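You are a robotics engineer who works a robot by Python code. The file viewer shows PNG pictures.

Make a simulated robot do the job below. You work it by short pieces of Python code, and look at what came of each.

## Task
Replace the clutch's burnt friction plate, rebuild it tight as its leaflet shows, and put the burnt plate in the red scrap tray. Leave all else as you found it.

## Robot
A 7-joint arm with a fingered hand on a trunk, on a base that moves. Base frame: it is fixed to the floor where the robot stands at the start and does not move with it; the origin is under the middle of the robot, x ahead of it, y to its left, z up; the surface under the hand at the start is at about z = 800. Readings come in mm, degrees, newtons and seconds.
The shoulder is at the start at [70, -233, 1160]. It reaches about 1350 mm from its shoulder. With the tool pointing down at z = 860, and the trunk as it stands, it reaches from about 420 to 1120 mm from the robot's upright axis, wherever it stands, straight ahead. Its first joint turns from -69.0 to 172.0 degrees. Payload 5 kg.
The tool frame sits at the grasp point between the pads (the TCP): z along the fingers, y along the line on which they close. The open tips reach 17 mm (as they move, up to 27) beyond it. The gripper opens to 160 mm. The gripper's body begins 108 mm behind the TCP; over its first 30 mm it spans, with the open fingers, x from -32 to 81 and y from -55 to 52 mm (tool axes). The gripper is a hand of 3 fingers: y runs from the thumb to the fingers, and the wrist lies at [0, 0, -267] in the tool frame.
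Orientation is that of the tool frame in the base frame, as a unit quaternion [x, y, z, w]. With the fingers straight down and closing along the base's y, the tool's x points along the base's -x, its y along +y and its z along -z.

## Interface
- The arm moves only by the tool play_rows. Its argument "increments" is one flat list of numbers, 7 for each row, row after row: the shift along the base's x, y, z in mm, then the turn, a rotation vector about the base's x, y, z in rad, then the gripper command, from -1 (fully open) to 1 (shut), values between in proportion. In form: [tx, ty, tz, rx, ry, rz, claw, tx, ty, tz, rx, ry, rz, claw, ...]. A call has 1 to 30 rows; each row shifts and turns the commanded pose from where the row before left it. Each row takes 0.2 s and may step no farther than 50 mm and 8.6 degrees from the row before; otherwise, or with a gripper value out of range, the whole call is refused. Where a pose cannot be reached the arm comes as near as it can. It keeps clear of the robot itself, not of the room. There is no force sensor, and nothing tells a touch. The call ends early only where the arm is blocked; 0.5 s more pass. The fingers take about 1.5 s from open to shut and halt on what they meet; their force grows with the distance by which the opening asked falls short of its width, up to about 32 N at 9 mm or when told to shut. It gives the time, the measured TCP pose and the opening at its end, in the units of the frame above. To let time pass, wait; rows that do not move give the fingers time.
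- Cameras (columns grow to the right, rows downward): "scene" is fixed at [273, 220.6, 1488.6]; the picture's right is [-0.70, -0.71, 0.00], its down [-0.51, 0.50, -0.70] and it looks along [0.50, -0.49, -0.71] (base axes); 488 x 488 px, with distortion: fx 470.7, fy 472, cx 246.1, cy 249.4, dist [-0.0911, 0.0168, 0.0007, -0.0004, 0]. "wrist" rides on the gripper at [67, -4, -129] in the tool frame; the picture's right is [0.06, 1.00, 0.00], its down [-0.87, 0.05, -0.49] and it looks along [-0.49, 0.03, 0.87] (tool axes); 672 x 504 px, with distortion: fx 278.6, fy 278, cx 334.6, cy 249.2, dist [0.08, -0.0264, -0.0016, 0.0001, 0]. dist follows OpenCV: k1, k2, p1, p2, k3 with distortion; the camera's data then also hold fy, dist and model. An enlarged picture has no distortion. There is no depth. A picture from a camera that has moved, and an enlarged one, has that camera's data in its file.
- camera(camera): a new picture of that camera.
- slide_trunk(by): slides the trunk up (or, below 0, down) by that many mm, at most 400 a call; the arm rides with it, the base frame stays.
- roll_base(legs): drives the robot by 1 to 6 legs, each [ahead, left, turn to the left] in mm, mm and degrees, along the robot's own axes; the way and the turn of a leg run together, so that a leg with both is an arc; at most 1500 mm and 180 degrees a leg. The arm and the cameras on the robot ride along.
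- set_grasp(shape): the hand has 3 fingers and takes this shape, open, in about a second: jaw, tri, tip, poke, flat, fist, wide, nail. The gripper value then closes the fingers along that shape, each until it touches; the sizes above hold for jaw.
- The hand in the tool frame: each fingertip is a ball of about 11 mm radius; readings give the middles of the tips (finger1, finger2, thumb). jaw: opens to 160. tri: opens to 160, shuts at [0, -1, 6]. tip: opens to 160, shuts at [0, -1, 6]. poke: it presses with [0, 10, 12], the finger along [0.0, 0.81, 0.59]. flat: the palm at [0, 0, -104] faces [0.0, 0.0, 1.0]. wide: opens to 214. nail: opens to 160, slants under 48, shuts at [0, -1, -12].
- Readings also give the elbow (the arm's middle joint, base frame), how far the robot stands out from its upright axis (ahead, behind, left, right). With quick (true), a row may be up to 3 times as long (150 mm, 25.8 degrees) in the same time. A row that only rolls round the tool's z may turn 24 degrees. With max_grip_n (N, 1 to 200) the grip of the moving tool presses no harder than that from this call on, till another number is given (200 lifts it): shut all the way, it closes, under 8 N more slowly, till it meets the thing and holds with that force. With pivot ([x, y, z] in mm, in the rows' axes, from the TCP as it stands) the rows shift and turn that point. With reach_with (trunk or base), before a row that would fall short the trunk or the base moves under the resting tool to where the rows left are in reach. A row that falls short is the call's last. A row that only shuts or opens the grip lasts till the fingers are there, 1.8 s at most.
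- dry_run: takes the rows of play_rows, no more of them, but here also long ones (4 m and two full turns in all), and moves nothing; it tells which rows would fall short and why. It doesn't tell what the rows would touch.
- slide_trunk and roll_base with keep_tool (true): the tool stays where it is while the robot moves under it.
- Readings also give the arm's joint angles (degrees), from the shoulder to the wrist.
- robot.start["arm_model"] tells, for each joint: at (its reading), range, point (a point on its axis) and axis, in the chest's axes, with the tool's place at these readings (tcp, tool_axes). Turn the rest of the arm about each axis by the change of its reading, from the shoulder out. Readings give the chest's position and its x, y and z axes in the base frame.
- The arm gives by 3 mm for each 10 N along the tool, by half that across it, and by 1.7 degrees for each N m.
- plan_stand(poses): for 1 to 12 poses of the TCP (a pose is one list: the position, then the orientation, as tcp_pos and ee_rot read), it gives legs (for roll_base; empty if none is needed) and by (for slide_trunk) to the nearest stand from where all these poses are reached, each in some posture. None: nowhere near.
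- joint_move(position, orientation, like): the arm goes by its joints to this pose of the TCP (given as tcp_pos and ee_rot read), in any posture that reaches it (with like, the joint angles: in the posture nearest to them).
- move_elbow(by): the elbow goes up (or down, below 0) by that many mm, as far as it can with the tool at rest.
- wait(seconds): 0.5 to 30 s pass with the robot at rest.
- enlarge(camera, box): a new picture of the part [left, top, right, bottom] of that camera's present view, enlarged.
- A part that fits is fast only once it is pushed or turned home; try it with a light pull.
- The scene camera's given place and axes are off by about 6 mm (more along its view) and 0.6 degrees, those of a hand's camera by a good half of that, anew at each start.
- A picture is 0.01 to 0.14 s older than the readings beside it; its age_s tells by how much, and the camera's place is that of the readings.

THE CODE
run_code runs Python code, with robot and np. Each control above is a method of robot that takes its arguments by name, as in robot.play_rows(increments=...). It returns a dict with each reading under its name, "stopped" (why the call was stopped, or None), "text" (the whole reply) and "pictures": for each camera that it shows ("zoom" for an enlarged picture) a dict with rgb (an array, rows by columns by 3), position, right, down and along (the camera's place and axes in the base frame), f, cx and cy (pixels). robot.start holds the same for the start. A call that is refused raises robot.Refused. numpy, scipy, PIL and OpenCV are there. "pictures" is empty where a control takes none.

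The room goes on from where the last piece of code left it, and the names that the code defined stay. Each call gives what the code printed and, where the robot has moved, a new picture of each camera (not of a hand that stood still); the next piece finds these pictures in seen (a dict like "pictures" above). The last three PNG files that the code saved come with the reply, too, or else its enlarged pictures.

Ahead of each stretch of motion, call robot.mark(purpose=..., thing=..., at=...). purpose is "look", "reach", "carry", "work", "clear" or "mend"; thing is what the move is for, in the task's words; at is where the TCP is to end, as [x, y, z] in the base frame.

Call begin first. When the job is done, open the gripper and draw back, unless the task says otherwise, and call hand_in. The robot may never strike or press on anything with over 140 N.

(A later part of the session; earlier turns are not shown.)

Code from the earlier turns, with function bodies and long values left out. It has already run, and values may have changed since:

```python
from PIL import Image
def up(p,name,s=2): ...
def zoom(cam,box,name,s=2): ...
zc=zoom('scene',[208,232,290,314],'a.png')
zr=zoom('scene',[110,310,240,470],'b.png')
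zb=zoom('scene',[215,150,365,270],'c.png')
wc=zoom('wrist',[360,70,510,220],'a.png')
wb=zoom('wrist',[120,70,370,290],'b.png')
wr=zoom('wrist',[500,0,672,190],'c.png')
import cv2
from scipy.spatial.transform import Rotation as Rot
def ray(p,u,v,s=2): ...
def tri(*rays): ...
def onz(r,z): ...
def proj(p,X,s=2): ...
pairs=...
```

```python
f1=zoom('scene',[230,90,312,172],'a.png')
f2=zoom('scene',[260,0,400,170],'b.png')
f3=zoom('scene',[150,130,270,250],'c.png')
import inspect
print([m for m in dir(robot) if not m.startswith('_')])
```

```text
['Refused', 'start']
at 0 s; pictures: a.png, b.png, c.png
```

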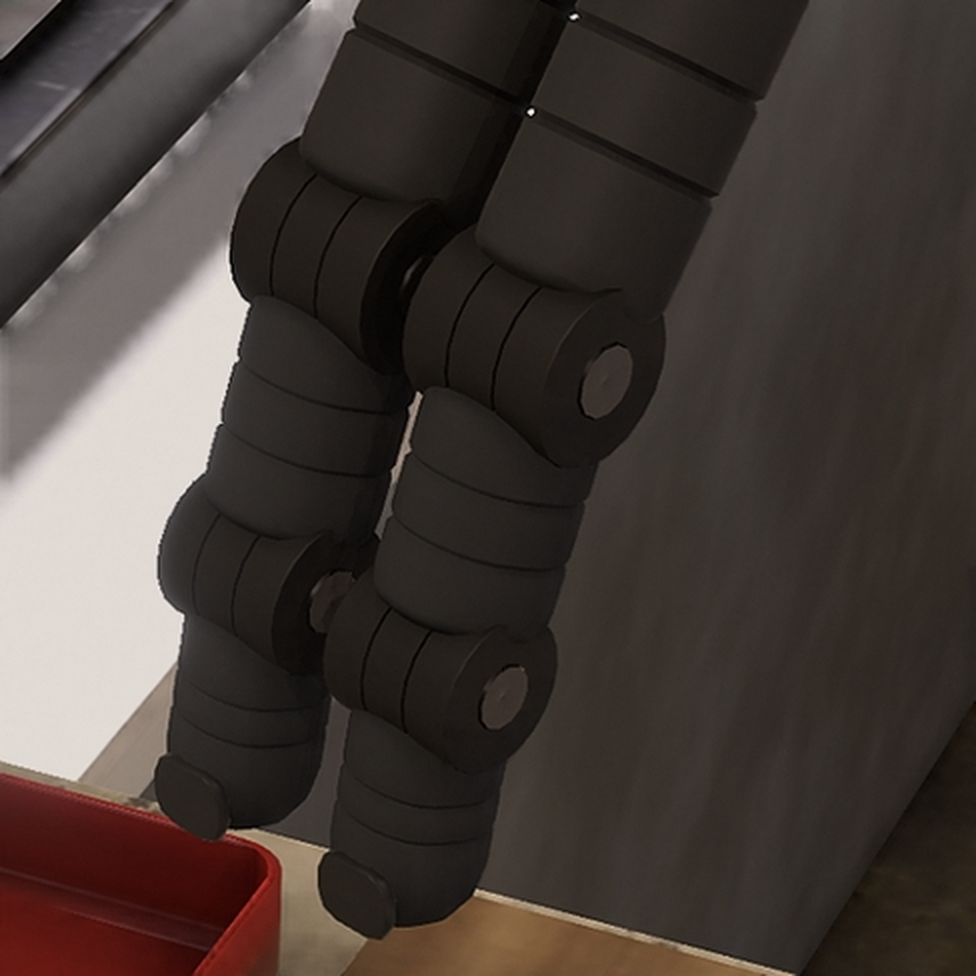

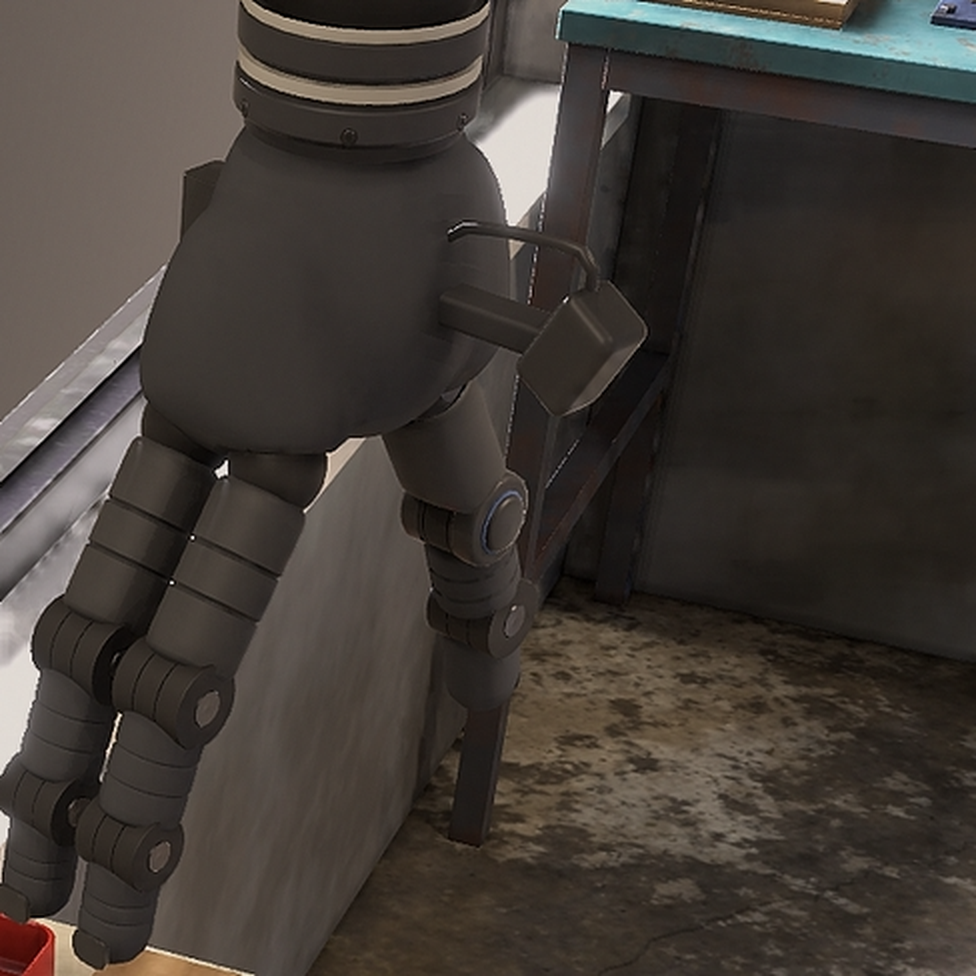

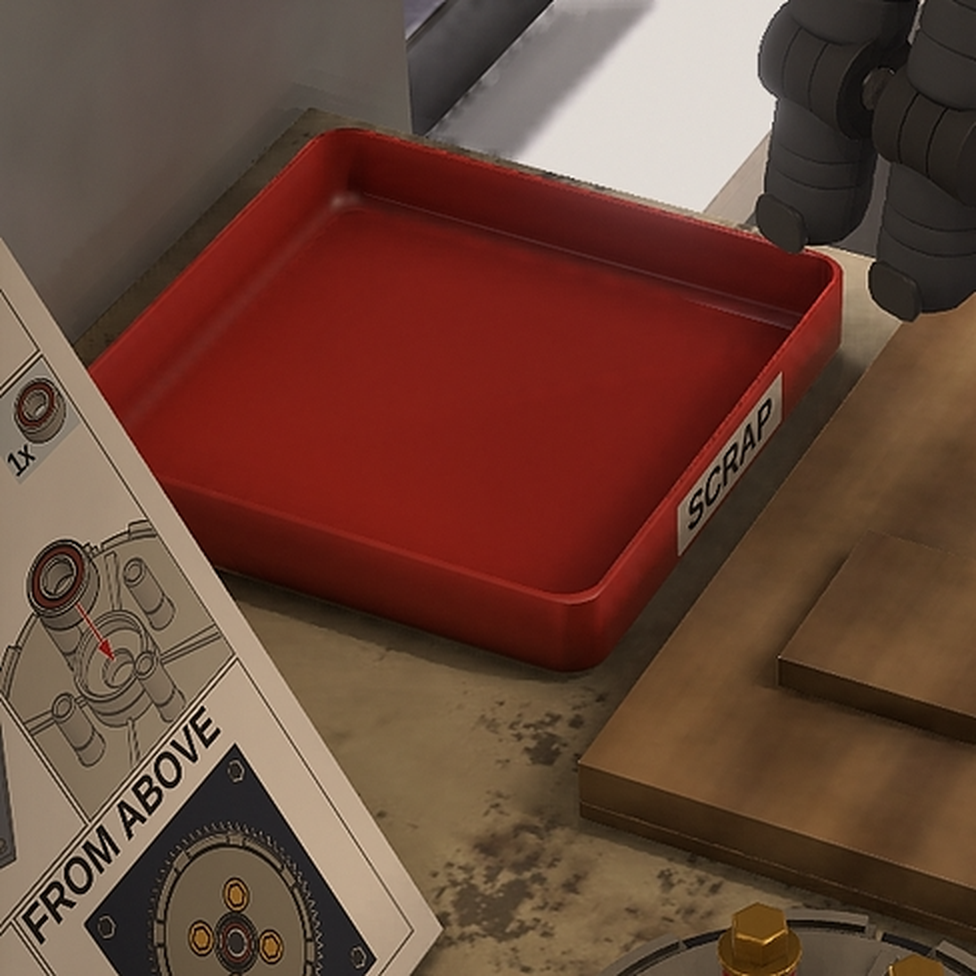

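```python
from scipy.spatial.transform import Slerp
R0=Rot.from_quat([0,1,0,0])
def Ry(psi): return Rot.from_euler('z',psi,degrees=True)*R0
def yaw_of(R):
    y=R.as_matrix()[:,1]; return np.degrees(np.arctan2(-y[0],y[1]))
class S: pass
S.p=np.array(robot.start['tcp_pos'],float); S.R=Rot.from_quat(robot.start['ee_rot']); S.g=-1.0; S.psi=0.0; S.last=robot.start
def gw(w): return float(np.clip(1-2*w/160.,-1,1))
def report(r):
    R=Rot.from_quat(r['ee_rot'])
    print('t',r['time_s'],'tcp',r['tcp_pos'],'err',np.array(r['tcp_pos'])-S.p,'rot err',np.degrees((R*S.R.inv()).as_rotvec()),'w',r['width'],'stop',r['stopped'])
    print('   tips',r['fingertips'],'j',r['joint angles'])
def play(poses,**kw):
    # poses: list of (p,R,g), one per row
    r=None
    for i in range(0,len(poses),30):
        rows=[];p=S.p.copy();R=S.R
        for (q,Q,g) in poses[i:i+30]:
            rows+=list(map(float,np.array(q)-p))+list(map(float,(Q*R.inv()).as_rotvec()))+[float(g)]
            p=np.array(q,float);R=Q
        r=robot.play_rows(increments=rows,**kw)
        S.p=p;S.R=R;S.g=g;S.last=r
        if r['stopped']:
            print('STOPPED',r['text']);break
    report(r)
    return r
def seg(p0,R0_,g0,p1,R1,g1,v=40,w=8,n=None,ease=True):
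    p0=np.array(p0,float);p1=np.array(p1,float)
    rv=(R1*R0_.inv()).as_rotvec()
    if n is None:
        k=1.5 if ease else 1
        n=max(1,int(np.ceil(k*max(np.linalg.norm(p1-p0)/v,np.degrees(np.linalg.norm(rv))/w))))
    out=[]
    for i in range(1,n+1):
        t=i/n
        if ease: t=t*t*(3-2*t)
        out.append((p0+(p1-p0)*t,Rot.from_rotvec(rv*t)*R0_,g0+(g1-g0)*t))
    return out
def path(*wps):
    # wps: dicts p,R,g,v,w,n,ease
    p,R,g=S.p,S.R,S.g;out=[]
    for w in wps:
        w=dict(w);p1=w.pop('p',p);R1=w.pop('R',R);g1=w.pop('g',g)
        out+=seg(p,R,g,p1,R1,g1,**w);p,R,g=p1,R1,g1
    return out
views=[]
def keep(p,name=None):
    r=S.last
    p=dict(p);p['tcp']=np.array(r['tcp_pos'],float);p['Rt']=Rot.from_quat(r['ee_rot']);return p
for p in (wc,wb,wr):
    p['tcp']=np.array(robot.start['tcp_pos'],float);p['Rt']=Rot.from_quat(robot.start['ee_rot'])
robot.mark(purpose='reach',thing='clutch bolt',at=[657,-179,896])
r=robot.set_grasp(shape='tip');print(r['text'])
r=play(path(dict(p=[672,-230,990],R=Ry(-45),g=gw(70))))
print(r['text'])
```

```text
time_s: 0.9
tcp_pos: [690.7, -311.0, 1084.7]
ee_rot: [0.001, 1.0, 0.002, -0.001]
width: 160.0
shape: tip
fingertips: [[15.4, 90.1, 6.4], [-15.4, 89.6, 6.3], [0.1, -92.3, 5.0]]
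joint angles: [-26.9, 146.8, 31.2, 112.0, -58.4, 39.8, 63.2]
elbow: [316.6, -527.7, 1571.7]
trunk travel left (down, up): [-550.0, 390.0]
robot x, y, heading: [-1.7, -0.2, -0.0]
stands out: [755.0, 280.0, 280.0, 629.0]
chest position: [4.8, -4.7, 1159.6]
chest axes: [[1.0, 0.0, -0.0036], [0.0, 1.0, 0.004], [0.0036, -0.004, 1.0]]
t 3.2 tcp [670.2, -230.2, 988.3] err [-1.8 -0.2 -1.7] rot err [-0.09 -0.21  0.08] w 74.3 stop None
   tips [[15.6, 45.3, 6.0], [-14.7, 44.5, 5.8], [0.2, -51.6, 4.9]] j [-42.8, 142.7, 49.1, 118.3, -65.3, 27.1, 118.7]
time_s: 3.2
tcp_pos: [670.2, -230.2, 988.3]
ee_rot: [0.382, 0.924, 0.0, 0.002]
width: 74.3
shape: tip
fingertips: [[15.6, 45.3, 6.0], [-14.7, 44.5, 5.8], [0.2, -51.6, 4.9]]
joint angles: [-42.8, 142.7, 49.1, 118.3, -65.3, 27.1, 118.7]
elbow: [402.4, -551.4, 1483.1]
joints allow a turn about the tool's z of: [50.0, -290.0]
trunk travel left (down, up): [-550.0, 390.0]
robot x, y, heading: [-1.7, -0.2, -0.0]
stands out: [750.0, 280.0, 280.0, 654.0]
chest position: [5.1, -4.7, 1159.6]
chest axes: [[1.0, 0.0, -0.0039], [0.0, 1.0, 0.0041], [0.0039, -0.0041, 1.0]]
at 3 s; pictures: scene, wrist
```

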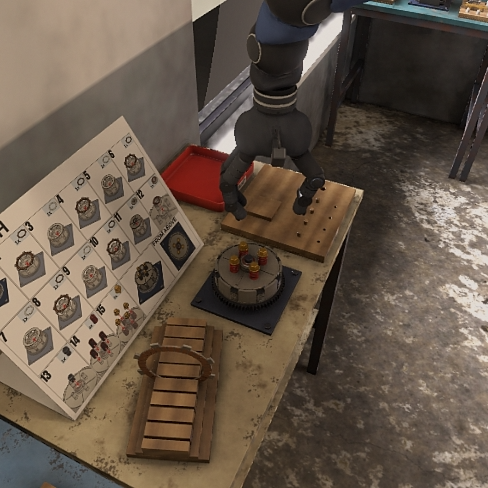

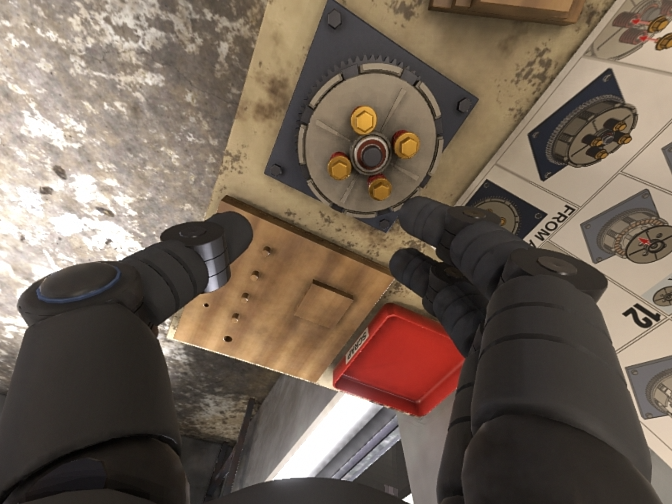

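```python
def wz(box,name,s=2):
    return keep(zoom('wrist',box,name,s))
w2c=wz([260,0,490,240],'a.png')
w2b=wz([160,190,410,400],'b.png')
s2=zoom('scene',[210,130,330,250],'c.png')
print({k:v for k,v in w2c.items() if k!='rgb'})
```

```text
{'position': array([ 619.4, -187.7, 1117.3]), 'right': array([0.66, 0.75, 0.  ]), 'down': array([ 0.65, -0.58,  0.5 ]), 'along': array([ 0.37, -0.33, -0.87]), 'f': 614.8, 'cx': 250.0, 'cy': 525.0, 'age_s': 0.115, 'tcp': array([ 670.2, -230.2,  988.3]), 'Rt': Rotation.from_matrix(array([[-0.71,  0.71,  0.  ],
                            [ 0.71,  0.71, -0.  ],
                            [-0.  ,  0.  , -1.  ]]))}
at 3 s; pictures: a.png, b.png, c.png
```

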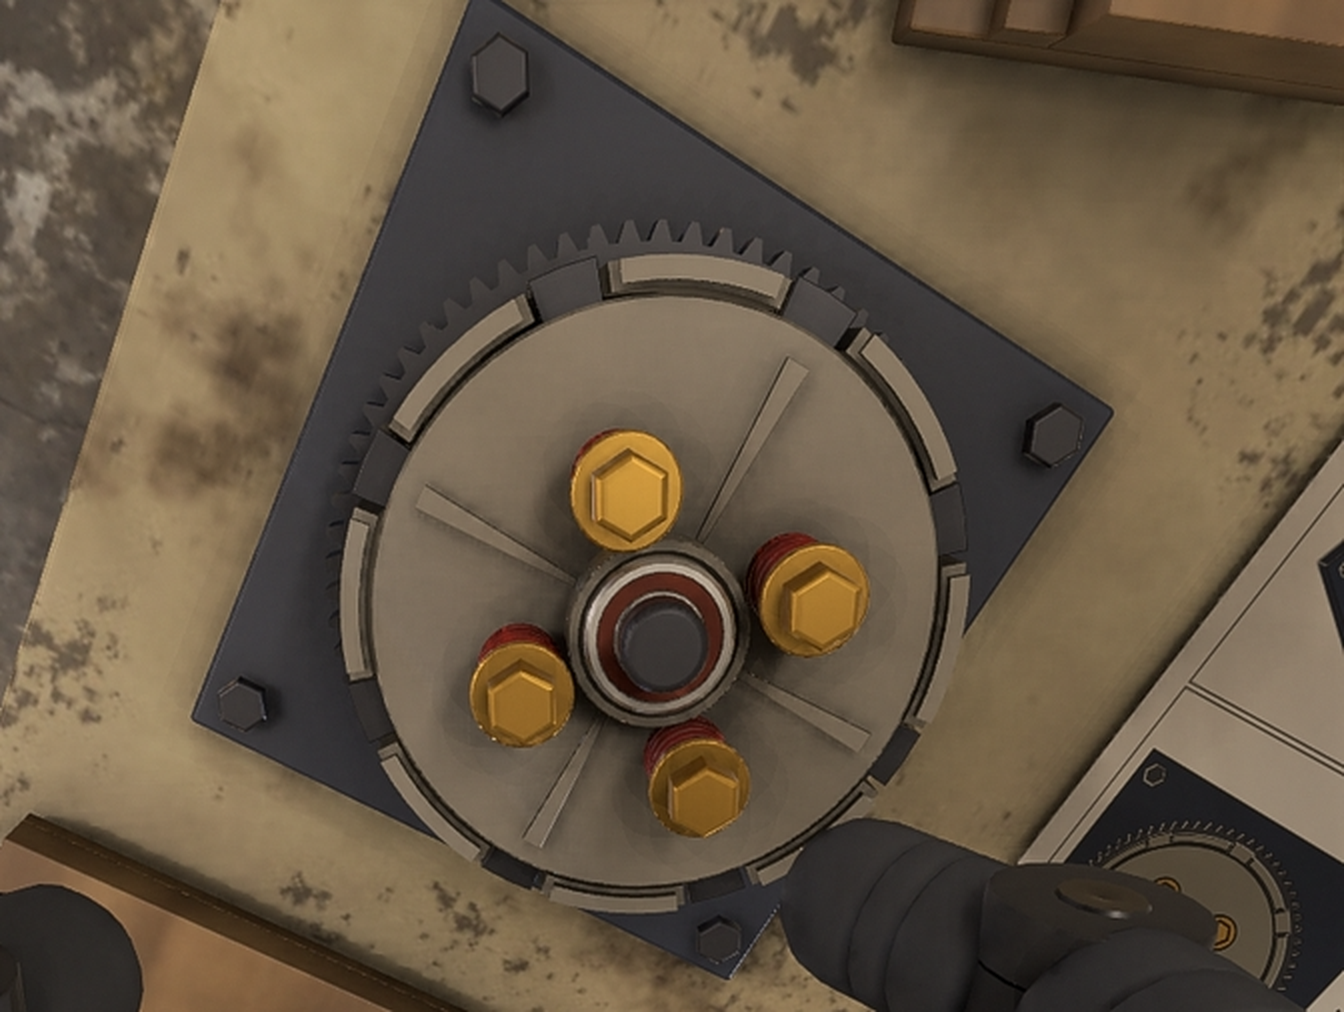

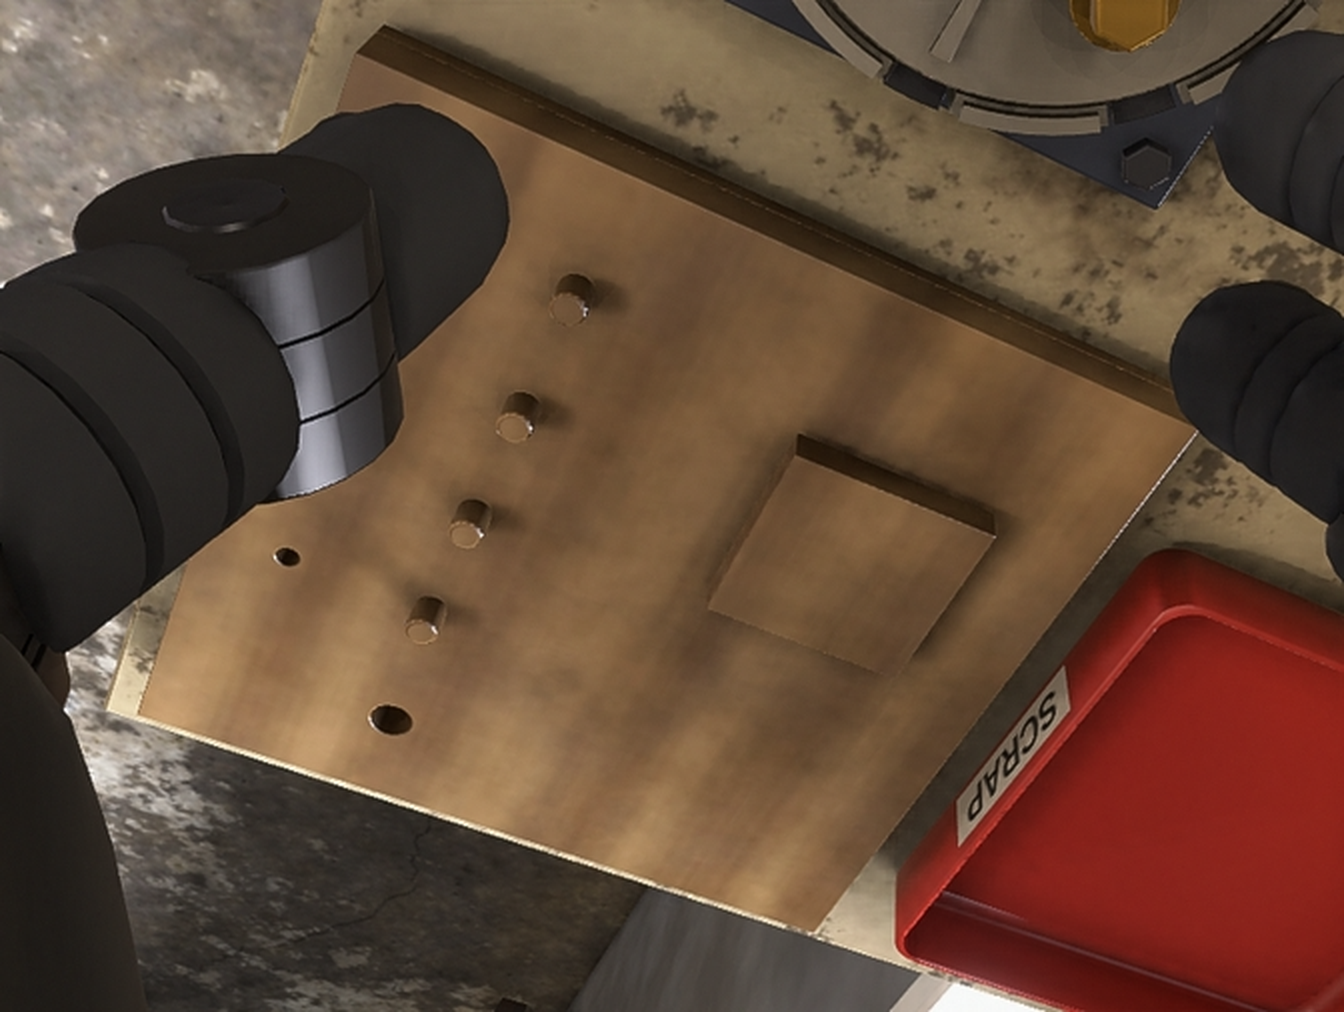

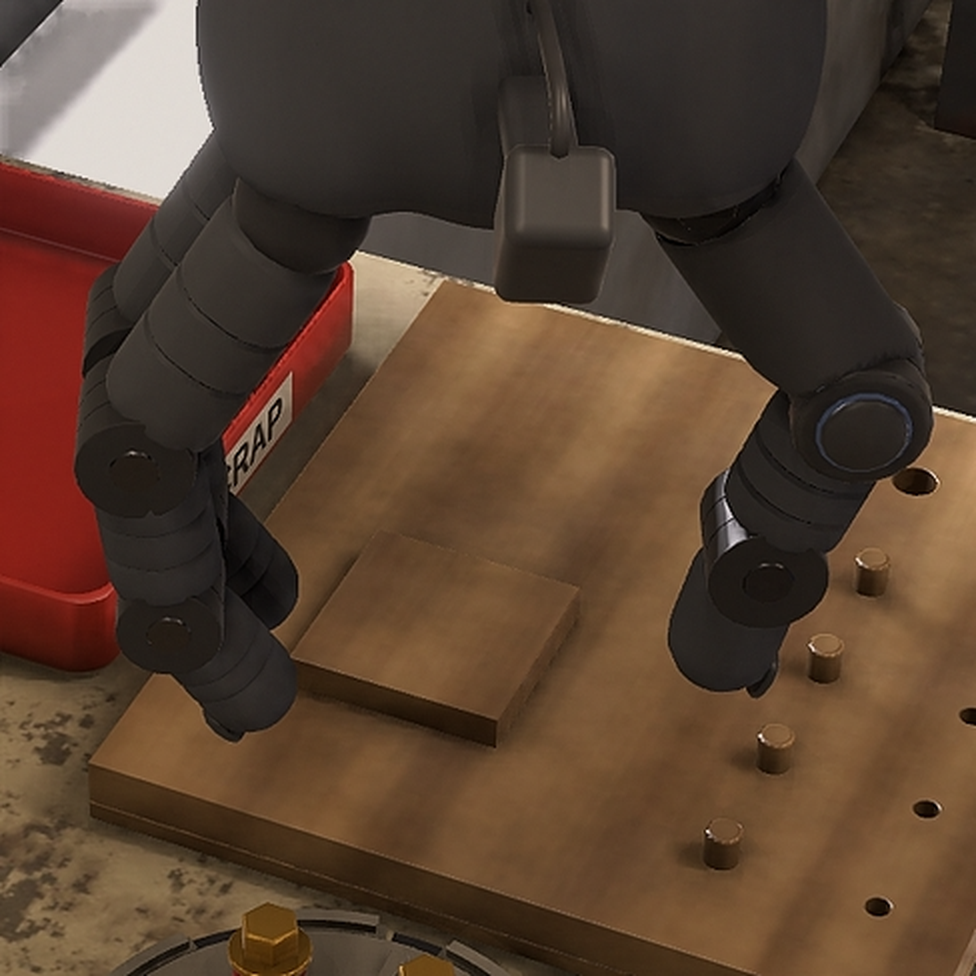

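```python
r=play(path(dict(p=[659,-181,935],R=Ry(-88),g=gw(26))))
print(r['text'])
w3c=wz([200,60,480,330],'a.png')
s3=zoom('scene',[200,190,310,300],'c.png')
```

```text
t 6.2 tcp [658.2, -181.3, 935.1] err [-0.8 -0.3  0.1] rot err [ 0.15  0.49 -0.06] w 27.1 stop None
   tips [[15.0, 22.8, 5.7], [-15.5, 23.2, 5.7], [0.5, -24.6, 5.1]] j [-49.9, 145.1, 53.5, 120.3, -64.2, 22.1, 168.0]
time_s: 6.2
tcp_pos: [658.2, -181.3, 935.1]
ee_rot: [0.695, 0.719, -0.002, -0.004]
width: 27.1
shape: tip
fingertips: [[15.0, 22.8, 5.7], [-15.5, 23.2, 5.7], [0.5, -24.6, 5.1]]
joint angles: [-49.9, 145.1, 53.5, 120.3, -64.2, 22.1, 168.0]
elbow: [449.8, -528.5, 1451.6]
joints allow a turn about the tool's z of: [0.0, -340.0]
trunk travel left (down, up): [-550.0, 390.0]
robot x, y, heading: [-1.7, -0.2, -0.0]
stands out: [732.0, 280.0, 280.0, 631.0]
chest position: [4.0, -5.4, 1160.3]
chest axes: [[1.0, 0.0, -0.0041], [0.0, 1.0, 0.0037], [0.0041, -0.0037, 1.0]]
at 6 s; pictures: scene, wrist, a.png, c.png
```

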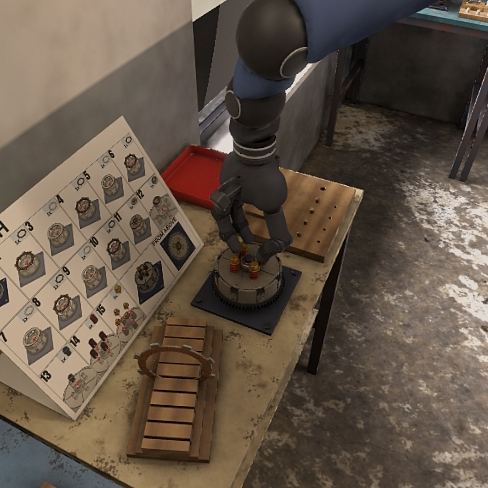

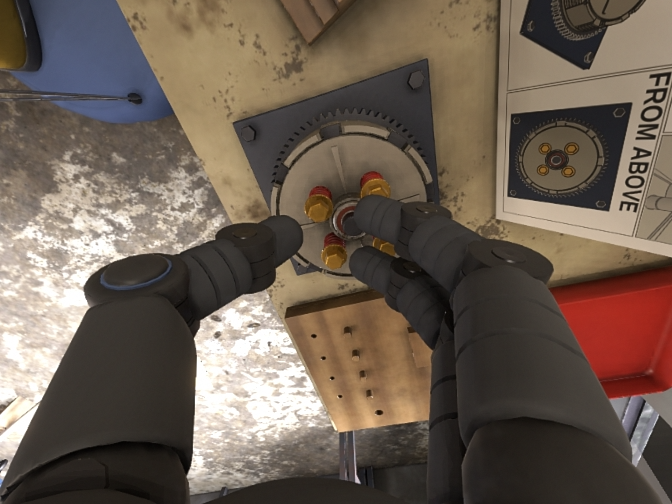

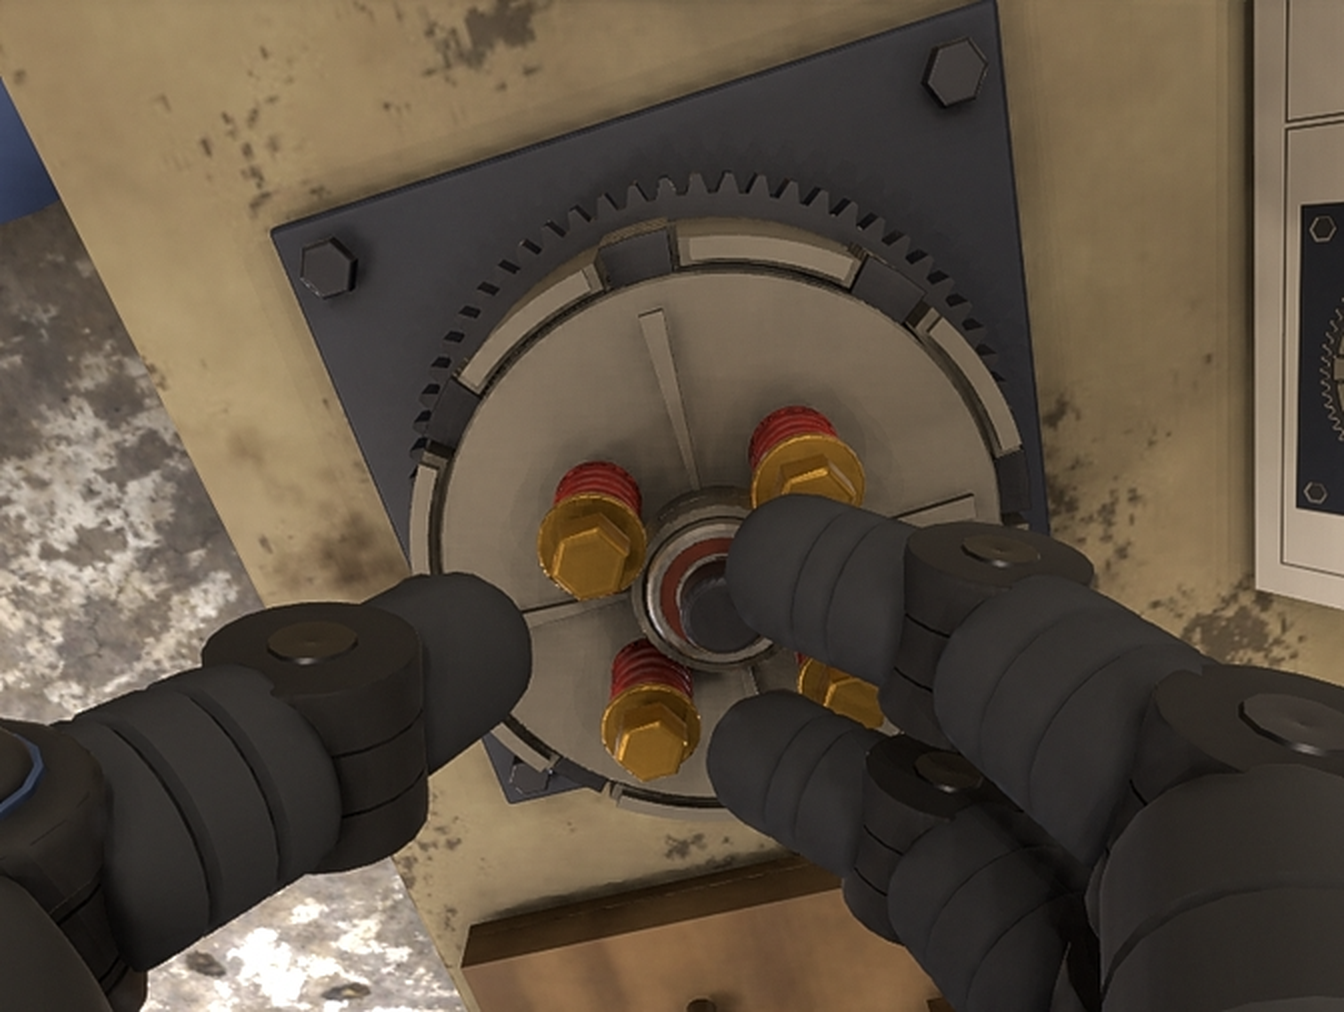

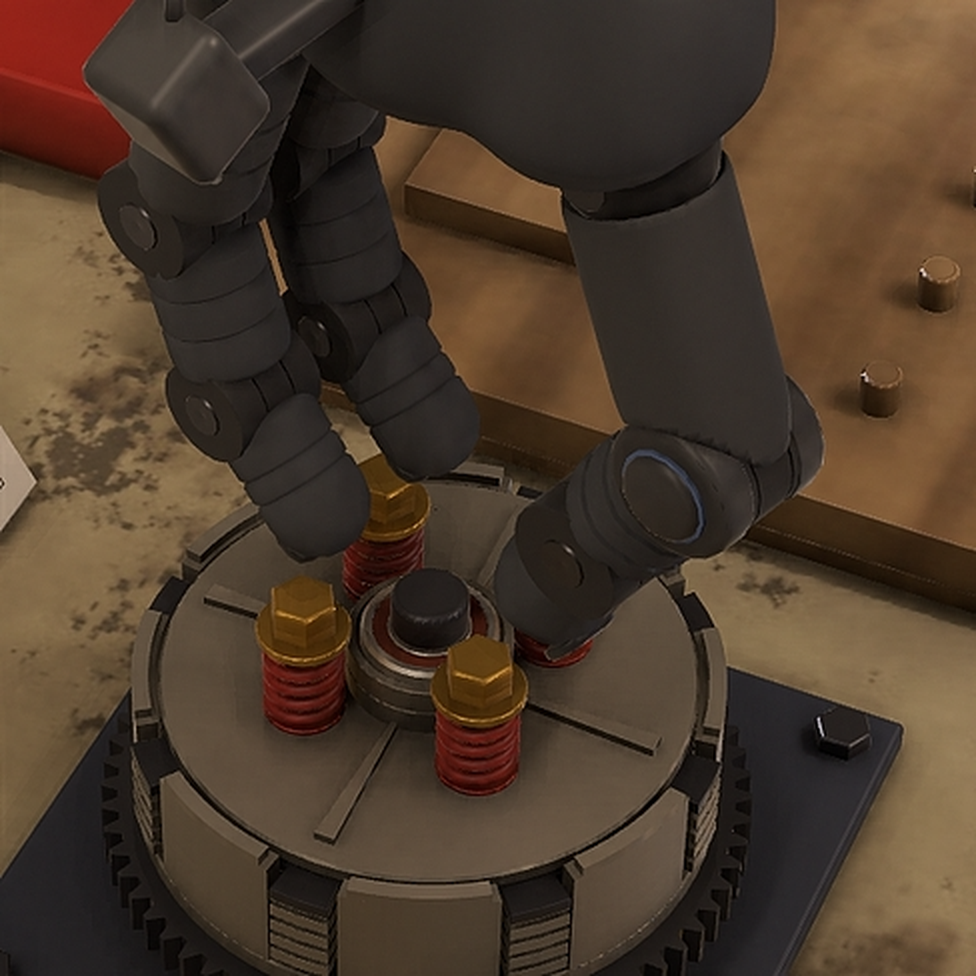

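```python
from scipy.optimize import least_squares
obs=[]  # (view,name,u,v)
def add(view,**kw):
    for k,(u,v) in kw.items(): obs.append((view,k,u,v))
for k,(a,b) in pairs.items():
    kk='bb1' if k=='basebolt' else k
    obs.append((a[0],kk,a[1],a[2]));obs.append((b[0],kk,b[1],b[2]))
add(wc,bb1=(159,211),bb4=(327,890),bb3=(981,699),rib3=(393,614),rib4=(718,797),c1=(88,171),c4=(287,939),c3=(1026,726))
add(wr,bb2=(268,296),bb3=(311,909),c2=(304,226))
add(wb,brd4=(549,969),blk4=(834,811),bb4=(1301,605))
add(w2c,D=(629,494),C=(826,607),B=(520,704),A=(704,801),push=(665,648),bb2=(499,72),bb3=(1054,433),bb1=(241,703),bb4=(718,939),rib1=(798,363),rib2=(421,499),rib3=(535,842),rib4=(862,743),c1=(192,718),c3=(1113,412),c4=(728,979))
add(w2b,p1=(568,308),p2=(514,426),p3=(467,531),p4=(423,628),hbig=(390,720),h4=(286,556),blk1=(797,456),blk2=(996,535),blk3=(708,607),brd1=(357,52),brd2=(137,714),brd4=(817,934),bb4=(1146,165))
add(w3c,bb2=(327,268),bb3=(955,73),bb1=(532,776),D=(590,565),B=(650,752),rib1=(651,313),c2=(272,233),c1=(508,803),brd1=(463,967))
add(zc,rib3=(186,294)) if False else None
add(zc,rib4=(186,294))
CAL=np.zeros(12)
def corr(p,cal=None,dv=None):
    cal=CAL if cal is None else cal
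    q=dict(p);M=np.array([p['right'],p['down'],p['along']],float).T;o=np.array(p['position'],float)
    if 'Rt' in p:
        Rt=p['Rt'].as_matrix()
        o=o+Rt@cal[:3];M=Rot.from_rotvec(Rt@np.radians(cal[3:6])).as_matrix()@M
        if dv is not None:
            D=Rot.from_rotvec(np.radians(dv[3:])).as_matrix();o=p['tcp']+D@(o-p['tcp'])+dv[:3];M=D@M
    else:
        o=o+cal[6:9];M=Rot.from_rotvec(np.radians(cal[9:12])).as_matrix()@M
    q['position']=o;q['right'],q['down'],q['along']=M.T
    return q
def BA(verbose=True,sp=0.3,sr=0.08):
    global CAL,P
    names=sorted({o[1] for o in obs if sum(1 for x in obs if x[1]==o[1])>1})
    ob=[o for o in obs if o[1] in names]
    key=lambda v:tuple(v['tcp']) if 'Rt' in v else None
    keys=sorted({key(o[0]) for o in ob}-{None})
    X0=np.array([tri(*[ray(corr(o[0]),o[2],o[3]) for o in ob if o[1]==n])[0] for n in names])
    vs={}
    for o in ob: vs.setdefault(id(o[0]),(o[0],[]))[1].append(o)
    def res(x):
        cal=x[:12];dv=x[12:12+6*len(keys)].reshape(-1,6);X=x[12+6*len(keys):].reshape(-1,3);out=[]
        for v,os in vs.values():
            q=corr(v,cal,dv[keys.index(key(v))] if 'Rt' in v else None)
            out.append(((proj(q,X[[names.index(o[1]) for o in os]])-np.array([o[2:] for o in os]))/1.5).ravel())
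        out+= [cal/np.array([3]*3+[.4]*3+[6]*3+[.6]*3),(dv/np.array([sp]*3+[sr]*3)).ravel()]
        return np.concatenate(out)
    s=least_squares(res,np.r_[CAL,np.zeros(6*len(keys)),X0.ravel()],loss='soft_l1')
    CAL=s.x[:12].copy();P=dict(zip(names,s.x[12+6*len(keys):].reshape(-1,3)))
    cov=np.linalg.inv(s.jac.T@s.jac);sd=np.sqrt(np.diag(cov))
    print('cal',CAL,'\nsd ',sd[:12]);print('dv',s.x[12:12+6*len(keys)].reshape(-1,6))
    r=s.fun;i=0
    for v,os in vs.values():
        for o in os:
            if np.hypot(r[i],r[i+1])>2.2: print('big',o[1:],r[i:i+2]*1.5)
            i+=2
    print('rms px',np.sqrt(np.mean(r[:i]**2))*1.5)
    if verbose:
        for j,n in enumerate(names): print(n,P[n],sd[12+6*len(keys)+3*j:][:3])
BA()
```

```text
cal [ 0.92  4.12  0.88  0.08  0.04  0.09 -1.52 -6.23  2.79 -0.19  0.23  0.02] 
sd  [1.09 1.08 2.97 0.14 0.15 0.3  3.73 3.56 4.14 0.17 0.23 0.3 ]
dv [[-0.2  -0.06 -0.11  0.01  0.01 -0.  ]
 [ 0.56  0.31  0.41 -0.02 -0.06 -0.  ]
 [-0.1  -0.17 -0.17 -0.02  0.04  0.  ]]
big ('rib2', 421, 499) [-0.71 -3.43]
rms px 0.8103436449565427
A [ 700.72 -203.47  898.53] [0.63 0.57 3.44]
B [ 665.18 -216.91  898.91] [0.71 0.66 3.39]
C [ 687.11 -167.95  899.01] [0.71 0.68 3.43]
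D [ 651.72 -181.79  898.56] [0.79 0.74 3.39]
bb1 [ 636.63 -281.57  812.19] [0.97 0.86 3.7 ]
bb2 [ 586.62 -152.55  812.06] [1.21 1.12 3.81]
bb3 [ 715.63 -102.59  812.36] [0.86 0.99 4.04]
bb4 [ 765.44 -231.67  812.09] [0.72 0.6  3.93]
blk1 [ 763.79 -346.73  829.79] [1.03 1.   3.94]
blk2 [ 819.27 -325.39  829.53] [1.1  0.99 4.01]
blk3 [ 785.41 -402.13  829.75] [1.32 1.28 4.04]
brd1 [ 619.44 -349.13  818.48] [1.2  1.15 3.79]
brd2 [ 706.1  -573.55  818.13] [2.04 2.38 4.31]
brd3 [ 834.87 -267.05  817.93] [0.99 0.88 4.02]
brd4 [ 921.07 -489.47  819.07] [2.61 2.27 4.67]
c1 [ 630.87 -294.99  807.38] [1.03 0.91 3.75]
c2 [ 573.56 -146.96  808.  ] [1.28 1.2  3.81]
c3 [721.2  -90.17 810.08] [1.04 1.23 4.31]
c4 [ 779.27 -237.82  806.93] [0.91 0.66 4.12]
h1 [ 654.89 -373.39  820.01] [1.21 1.12 3.84]
h2 [ 669.59 -411.02  819.43] [1.33 1.27 3.92]
h3 [ 684.2  -448.54  819.01] [1.49 1.48 4.03]
h4 [ 698.65 -486.15  818.87] [1.62 1.69 4.07]
hbig [ 758.97 -516.59  818.83] [1.8  1.97 4.27]
p1 [ 694.41 -358.2   828.91] [1.05 1.   3.81]
p2 [ 709.24 -396.08  828.06] [1.2  1.17 3.89]
p3 [ 723.98 -433.51  827.24] [1.36 1.38 3.99]
p4 [ 738.76 -471.39  826.66] [1.55 1.63 4.11]
push [ 676.29 -192.42  890.11] [0.71 0.66 3.45]
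rack1 [653.87 -71.24 842.94] [1.13 1.14 3.59]
rack2 [702.55 -27.36 842.29] [1.28 1.26 3.65]
rack3 [634.24 -89.02 814.71] [1.15 1.15 3.67]
rib1 [ 658.35 -145.8   868.82] [0.85 0.82 3.5 ]
rib2 [ 629.91 -210.38  868.91] [0.87 0.82 3.48]
rib3 [ 694.79 -238.58  868.01] [0.73 0.62 3.67]
rib4 [ 722.94 -174.63  868.84] [0.67 0.61 3.56]
at 6 s; pictures: none, as the robot has not moved
```

```python
from PIL import ImageDraw
def img(p,s=2):
    im=Image.fromarray(p['rgb']);return im.resize((im.width*s,im.height*s),Image.LANCZOS)
def ball_outline(q,C,r,n=60):
    d=C-q['position'];L=np.linalg.norm(d);d=d/L
    a=np.cross(d,[1,0,0]);a/=np.linalg.norm(a);b=np.cross(d,a)
    rr=r*np.sqrt(1-r*r/L/L);cc=C-d*r*r/L
    t=np.linspace(0,2*np.pi,n)
    return cc+rr*(np.outer(np.cos(t),a)+np.outer(np.sin(t),b))
def circ(C,r,n=60,ax=(0,0,1),ph=0):
    ax=np.array(ax,float);ax/=np.linalg.norm(ax)
    a=np.array([1.,0,0])-ax*ax[0];a/=np.linalg.norm(a);b=np.cross(ax,a)
    t=np.linspace(0,2*np.pi,n+1)+np.radians(ph)
    return np.array(C)+r*(np.outer(np.cos(t),a)+np.outer(np.sin(t),b))
def overlay(p,curves,name,s=2,col='lime'):
    im=img(p,s);d=ImageDraw.Draw(im);q=corr(p)
    for c in curves:
        uv=proj(q,c,s)
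        if len(uv)==1:
            u,v=uv[0];d.line([u-6,v,u+6,v],fill=col);d.line([u,v-6,u,v+6],fill=col)
        else: d.line([tuple(x) for x in uv],fill=col,width=1)
    im.save(name)
def tipsW(r=None):
    r=r or S.last
    return np.array(r['tcp_pos'])+Rot.from_quat(r['ee_rot']).apply(np.array(r['fingertips']))
w3t=wz([255,175,425,302],'a.png')
overlay(w3t,[ball_outline(corr(w3t),c,11) for c in tipsW()],'a.png')
s3t=zoom('scene',[210,215,292,297],'b.png')
overlay(s3t,[ball_outline(corr(s3t),c,11) for c in tipsW()],'b.png')
```

```text
at 6 s; pictures: a.png, b.png
```

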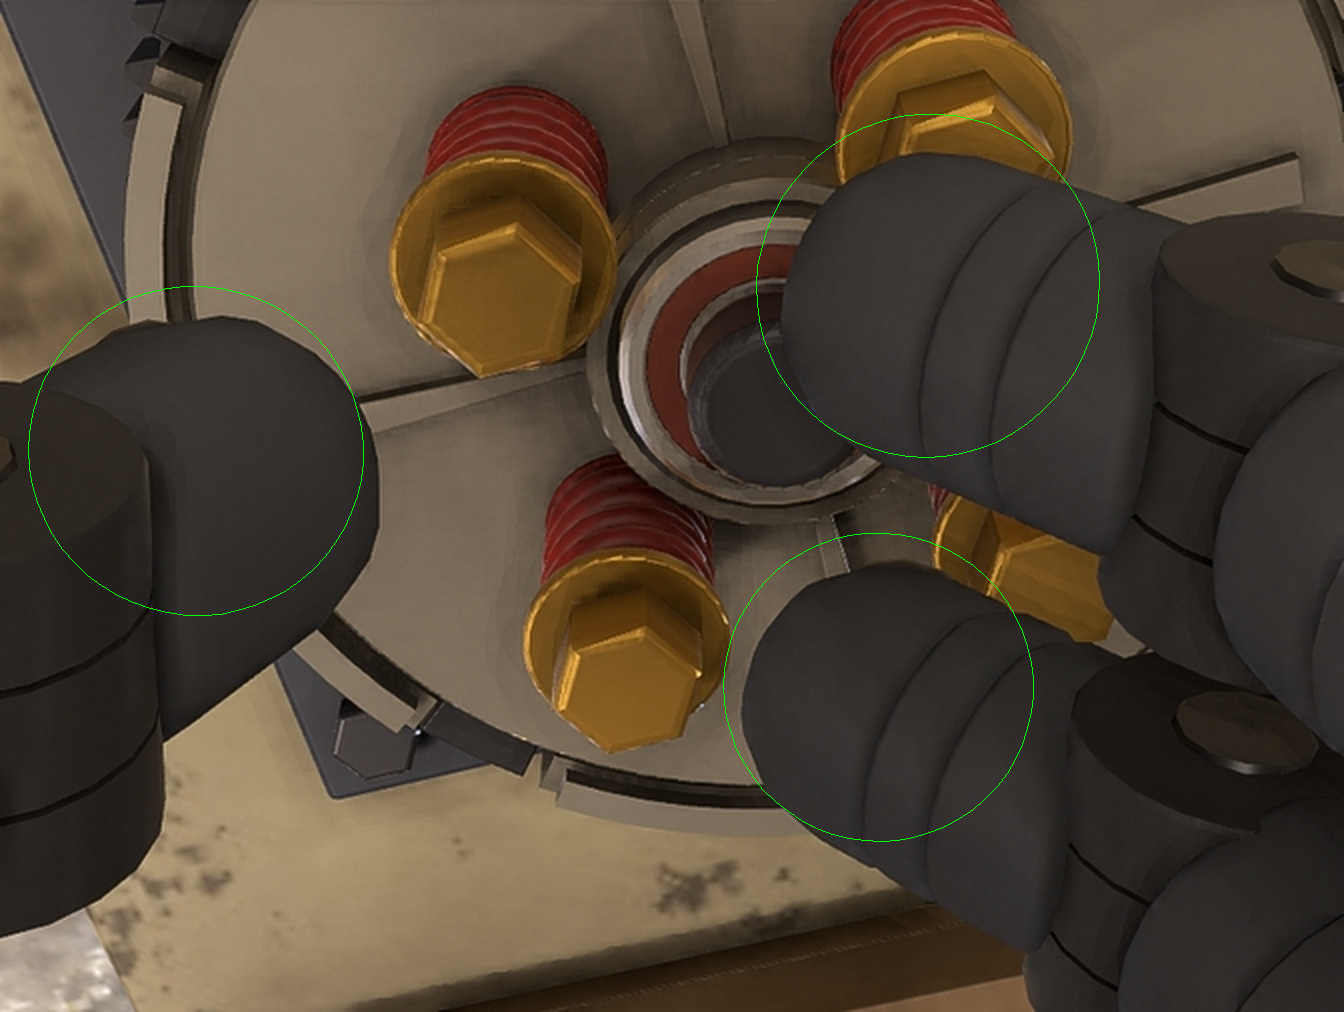

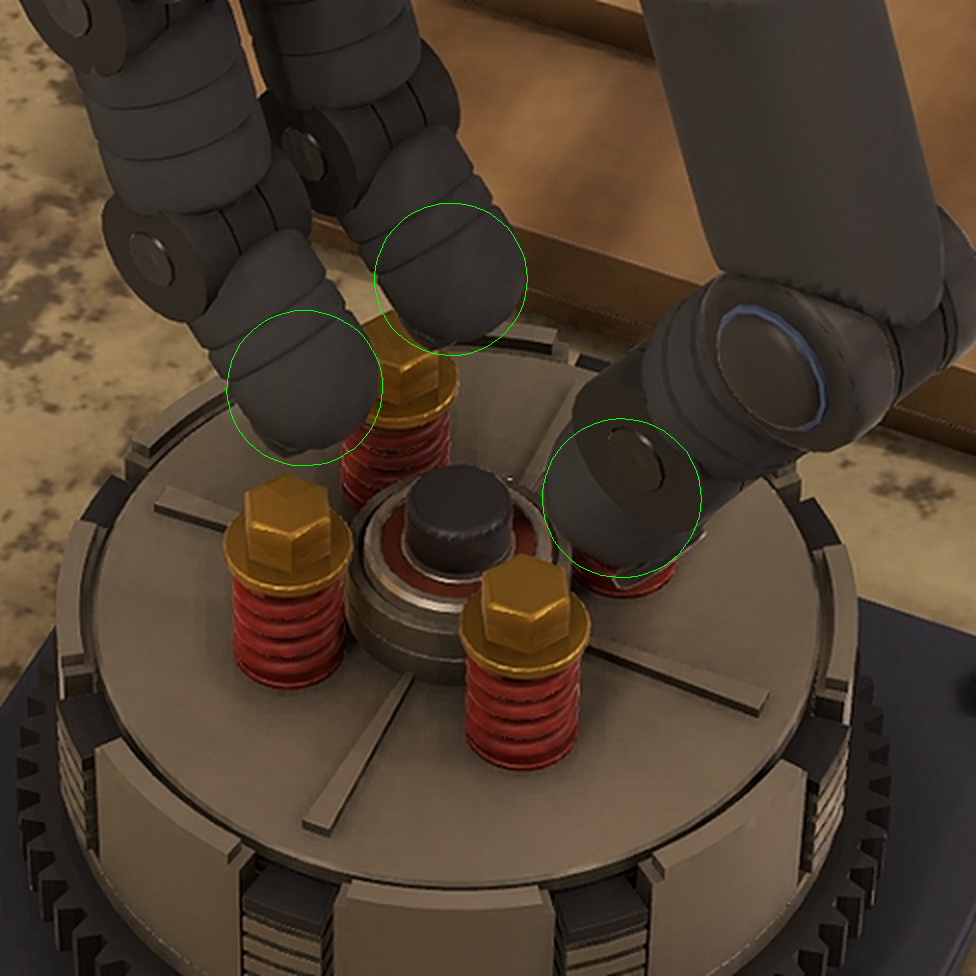

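```python
ctrl=[] # (view, tcpkey, Xworld, u,v, sigma px)
T=tipsW();k3=tuple(w3t['tcp'])
for X,uv in zip(T,[(938,310),(884,706),(209,489)]): ctrl.append((w3t,k3,X,uv,8))
for X,uv in zip(T,[(307,378),(451,273),(623,497)]): ctrl.append((s3t,k3,X,uv,4))
add(w3t,D=(499,301),B=(626,689),bb1=(374,744),c1=(332,798))
def BA(verbose=True,sp=0.35,sr=0.1):
    global CAL,P
    names=sorted({o[1] for o in obs if sum(1 for x in obs if x[1]==o[1])>1})
    ob=[o for o in obs if o[1] in names]
    key=lambda v:tuple(v['tcp']) if 'Rt' in v else None
    keys=sorted({key(o[0]) for o in ob}-{None})
    X0=np.array([tri(*[ray(corr(o[0]),o[2],o[3]) for o in ob if o[1]==n])[0] for n in names])
    vs={}
    for o in ob: vs.setdefault(id(o[0]),(o[0],[]))[1].append(o)
    def res(x):
        cal=x[:12];dv=x[12:12+6*len(keys)].reshape(-1,6);X=x[12+6*len(keys):].reshape(-1,3);out=[]
        for v,os in vs.values():
            q=corr(v,cal,dv[keys.index(key(v))] if 'Rt' in v else None)
            out.append(((proj(q,X[[names.index(o[1]) for o in os]])-np.array([o[2:] for o in os]))/1.5).ravel())
        for v,k,Xc,uv,sg in ctrl:
            if 'Rt' in v: out.append((proj(corr(v,cal),Xc)[0]-uv)/sg)
            else: out.append((proj(corr(v,cal),Xc+(dv[keys.index(k)][:3] if k in keys else 0))[0]-uv)/sg)
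        out+= [cal/np.array([3]*3+[.4]*3+[6]*3+[.6]*3),(dv/np.array([sp]*3+[sr]*3)).ravel()]
        return np.concatenate(out)
    s=least_squares(res,np.r_[CAL,np.zeros(6*len(keys)),X0.ravel()],loss='soft_l1')
    CAL=s.x[:12].copy();P=dict(zip(names,s.x[12+6*len(keys):].reshape(-1,3)))
    cov=np.linalg.inv(s.jac.T@s.jac);sd=np.sqrt(np.diag(cov))
    print('cal',CAL,'\nsd ',sd[:12]);print('dv',s.x[12:12+6*len(keys)].reshape(-1,6))
    r=s.fun;i=0
    for v,os in vs.values():
        for o in os:
            if np.hypot(r[i],r[i+1])>2.2: print('big',o[1:],r[i:i+2]*1.5)
            i+=2
    print('rms px',np.sqrt(np.mean(r[:i]**2))*1.5,'ctrl',r[i:i+2*len(ctrl)])
    if verbose:
        for j,n in enumerate(names): print(n,P[n],sd[12+6*len(keys)+3*j:][:3])
BA()
q=corr(w3t)
zt=P['D'][2]
H=np.array([onz(ray(q,*uv),zt) for uv in [(515,224),(579,282),(560,358),(482,377),(421,326),(436,249)]])
print(H,H.mean(0),np.linalg.norm(H-H.mean(0),axis=1),np.degrees(np.arctan2(*(H-H.mean(0))[:,1::-1].T)))
```

```text
cal [ 1.88  3.41  1.37 -0.    0.06  0.19 -2.95 -3.79  3.35 -0.18  0.22 -0.08] 
sd  [0.74 0.56 1.01 0.13 0.14 0.25 3.14 2.81 3.47 0.16 0.23 0.26]
dv [[-0.29 -0.25 -0.23  0.03  0.01 -0.  ]
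 [ 0.72  0.41  0.44 -0.03 -0.04 -0.02]
 [-0.08 -0.05 -0.09  0.    0.02  0.  ]]
rms px 0.8255645294257832 ctrl [-0.44 -0.65  0.17 -0.46 -0.27 -2.39  0.01  0.27  0.41 -0.63  0.13 -2.2 ]
A [ 700.22 -203.18  896.98] [0.54 0.46 0.93]
B [ 664.56 -216.56  897.19] [0.51 0.47 0.86]
C [ 686.6  -167.47  897.52] [0.58 0.54 0.98]
D [ 651.01 -181.24  896.92] [0.54 0.54 0.89]
bb1 [ 635.71 -281.41  810.8 ] [0.72 0.62 1.17]
bb2 [ 585.71 -151.71  810.24] [0.8  0.85 1.41]
bb3 [ 715.38 -101.75  810.65] [0.79 0.8  1.66]
bb4 [ 765.07 -231.5   810.45] [0.75 0.62 1.69]
blk1 [ 763.18 -346.98  828.13] [0.98 0.9  1.71]
blk2 [ 818.9  -325.67  827.88] [1.1  0.96 1.8 ]
blk3 [ 784.7  -402.54  828.17] [1.23 1.14 1.87]
brd1 [ 618.34 -349.14  816.67] [0.94 0.86 1.49]
brd2 [ 704.75 -573.94  816.68] [1.72 2.03 2.28]
brd3 [ 834.66 -267.13  816.24] [1.03 0.91 1.78]
brd4 [ 920.29 -490.08  817.8 ] [2.56 2.18 2.94]
c1 [ 629.84 -294.81  805.55] [0.77 0.66 1.27]
c2 [ 572.62 -146.07  806.17] [0.85 0.92 1.41]
c3 [720.94 -89.35 808.52] [0.95 1.11 2.35]
c4 [ 778.92 -237.69  805.31] [0.96 0.7  2.11]
h1 [ 653.87 -373.52  818.26] [1.   0.83 1.48]
h2 [ 668.55 -411.26  817.71] [1.13 0.98 1.64]
h3 [ 683.11 -448.87  817.35] [1.28 1.19 1.85]
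h4 [ 697.49 -486.53  817.29] [1.37 1.39 1.91]
hbig [ 757.85 -517.03  817.39] [1.55 1.74 2.24]
p1 [ 693.54 -358.37  827.21] [0.9  0.79 1.46]
p2 [ 708.33 -396.36  826.41] [1.04 0.95 1.6 ]
p3 [ 723.02 -433.88  825.64] [1.18 1.15 1.8 ]
p4 [ 737.73 -471.81  825.13] [1.34 1.39 2.  ]
push [ 675.69 -192.02  888.56] [0.54 0.5  0.93]
rack1 [653.35 -70.26 841.45] [0.88 0.88 1.21]
rack2 [702.27 -26.3  840.88] [1.06 0.98 1.35]
rack3 [633.62 -88.06 813.14] [0.84 0.88 1.27]
rib1 [ 657.74 -145.13  867.29] [0.62 0.62 0.98]
rib2 [ 629.1  -209.96  867.31] [0.6  0.59 0.93]
rib3 [ 694.18 -238.4   866.37] [0.62 0.51 1.44]
rib4 [ 722.56 -174.23  867.28] [0.61 0.54 1.08]
[[ 652.12 -174.45  896.92]
 [ 657.56 -178.82  896.92]
 [ 656.58 -185.53  896.92]
 [ 650.35 -187.83  896.92]
 [ 645.15 -183.83  896.92]
 [ 646.01 -177.14  896.92]] [ 651.29 -181.27  896.92] [6.87 6.73 6.79 6.63 6.66 6.7 ] [  83.1    21.36  -38.91  -98.2  -157.35  142.02]
at 6 s; pictures: none, as the robot has not moved
```

```python
def tcp_for(X,psi,off,z):
    R=Ry(psi);p=np.array([X[0],X[1],0.])-R.apply([off[0],off[1],0]);p[2]=z;return p
D0=np.array([651.1,-181.25,897.0])
pt=tcp_for(D0,-88,(0,5),907)
r=play(path(dict(p=pt+[0,0,14],g=gw(18),n=3),dict(p=pt,n=3)))
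def look(box=[255,175,425,302],sbox=None,extra=[]):
    w=wz(box,'a.png');overlay(w,[ball_outline(corr(w),c,11) for c in tipsW()]+extra,'a.png')
    s=None
    if sbox is not None:
        s=zoom('scene',sbox,'b.png');overlay(s,extra,'b.png')
    return w,s
w4,s4=look(sbox=[210,215,292,297],extra=[circ(D0,6.9,6,ph=22),circ(D0-[0,0,8],9.5)])
```

```text
t 7.6 tcp [643.9, -182.2, 908.9] err [-2.2  -0.78  1.9 ] rot err [ 0.07  0.41 -0.06] w 17.4 stop None
   tips [[14.2, 19.3, 4.7], [-14.7, 20.1, 5.8], [0.5, -21.2, 5.2]] j [-52.0, 144.7, 53.3, 122.3, -63.4, 19.1, 169.5]
at 8 s; pictures: scene, wrist, a.png, b.png
```

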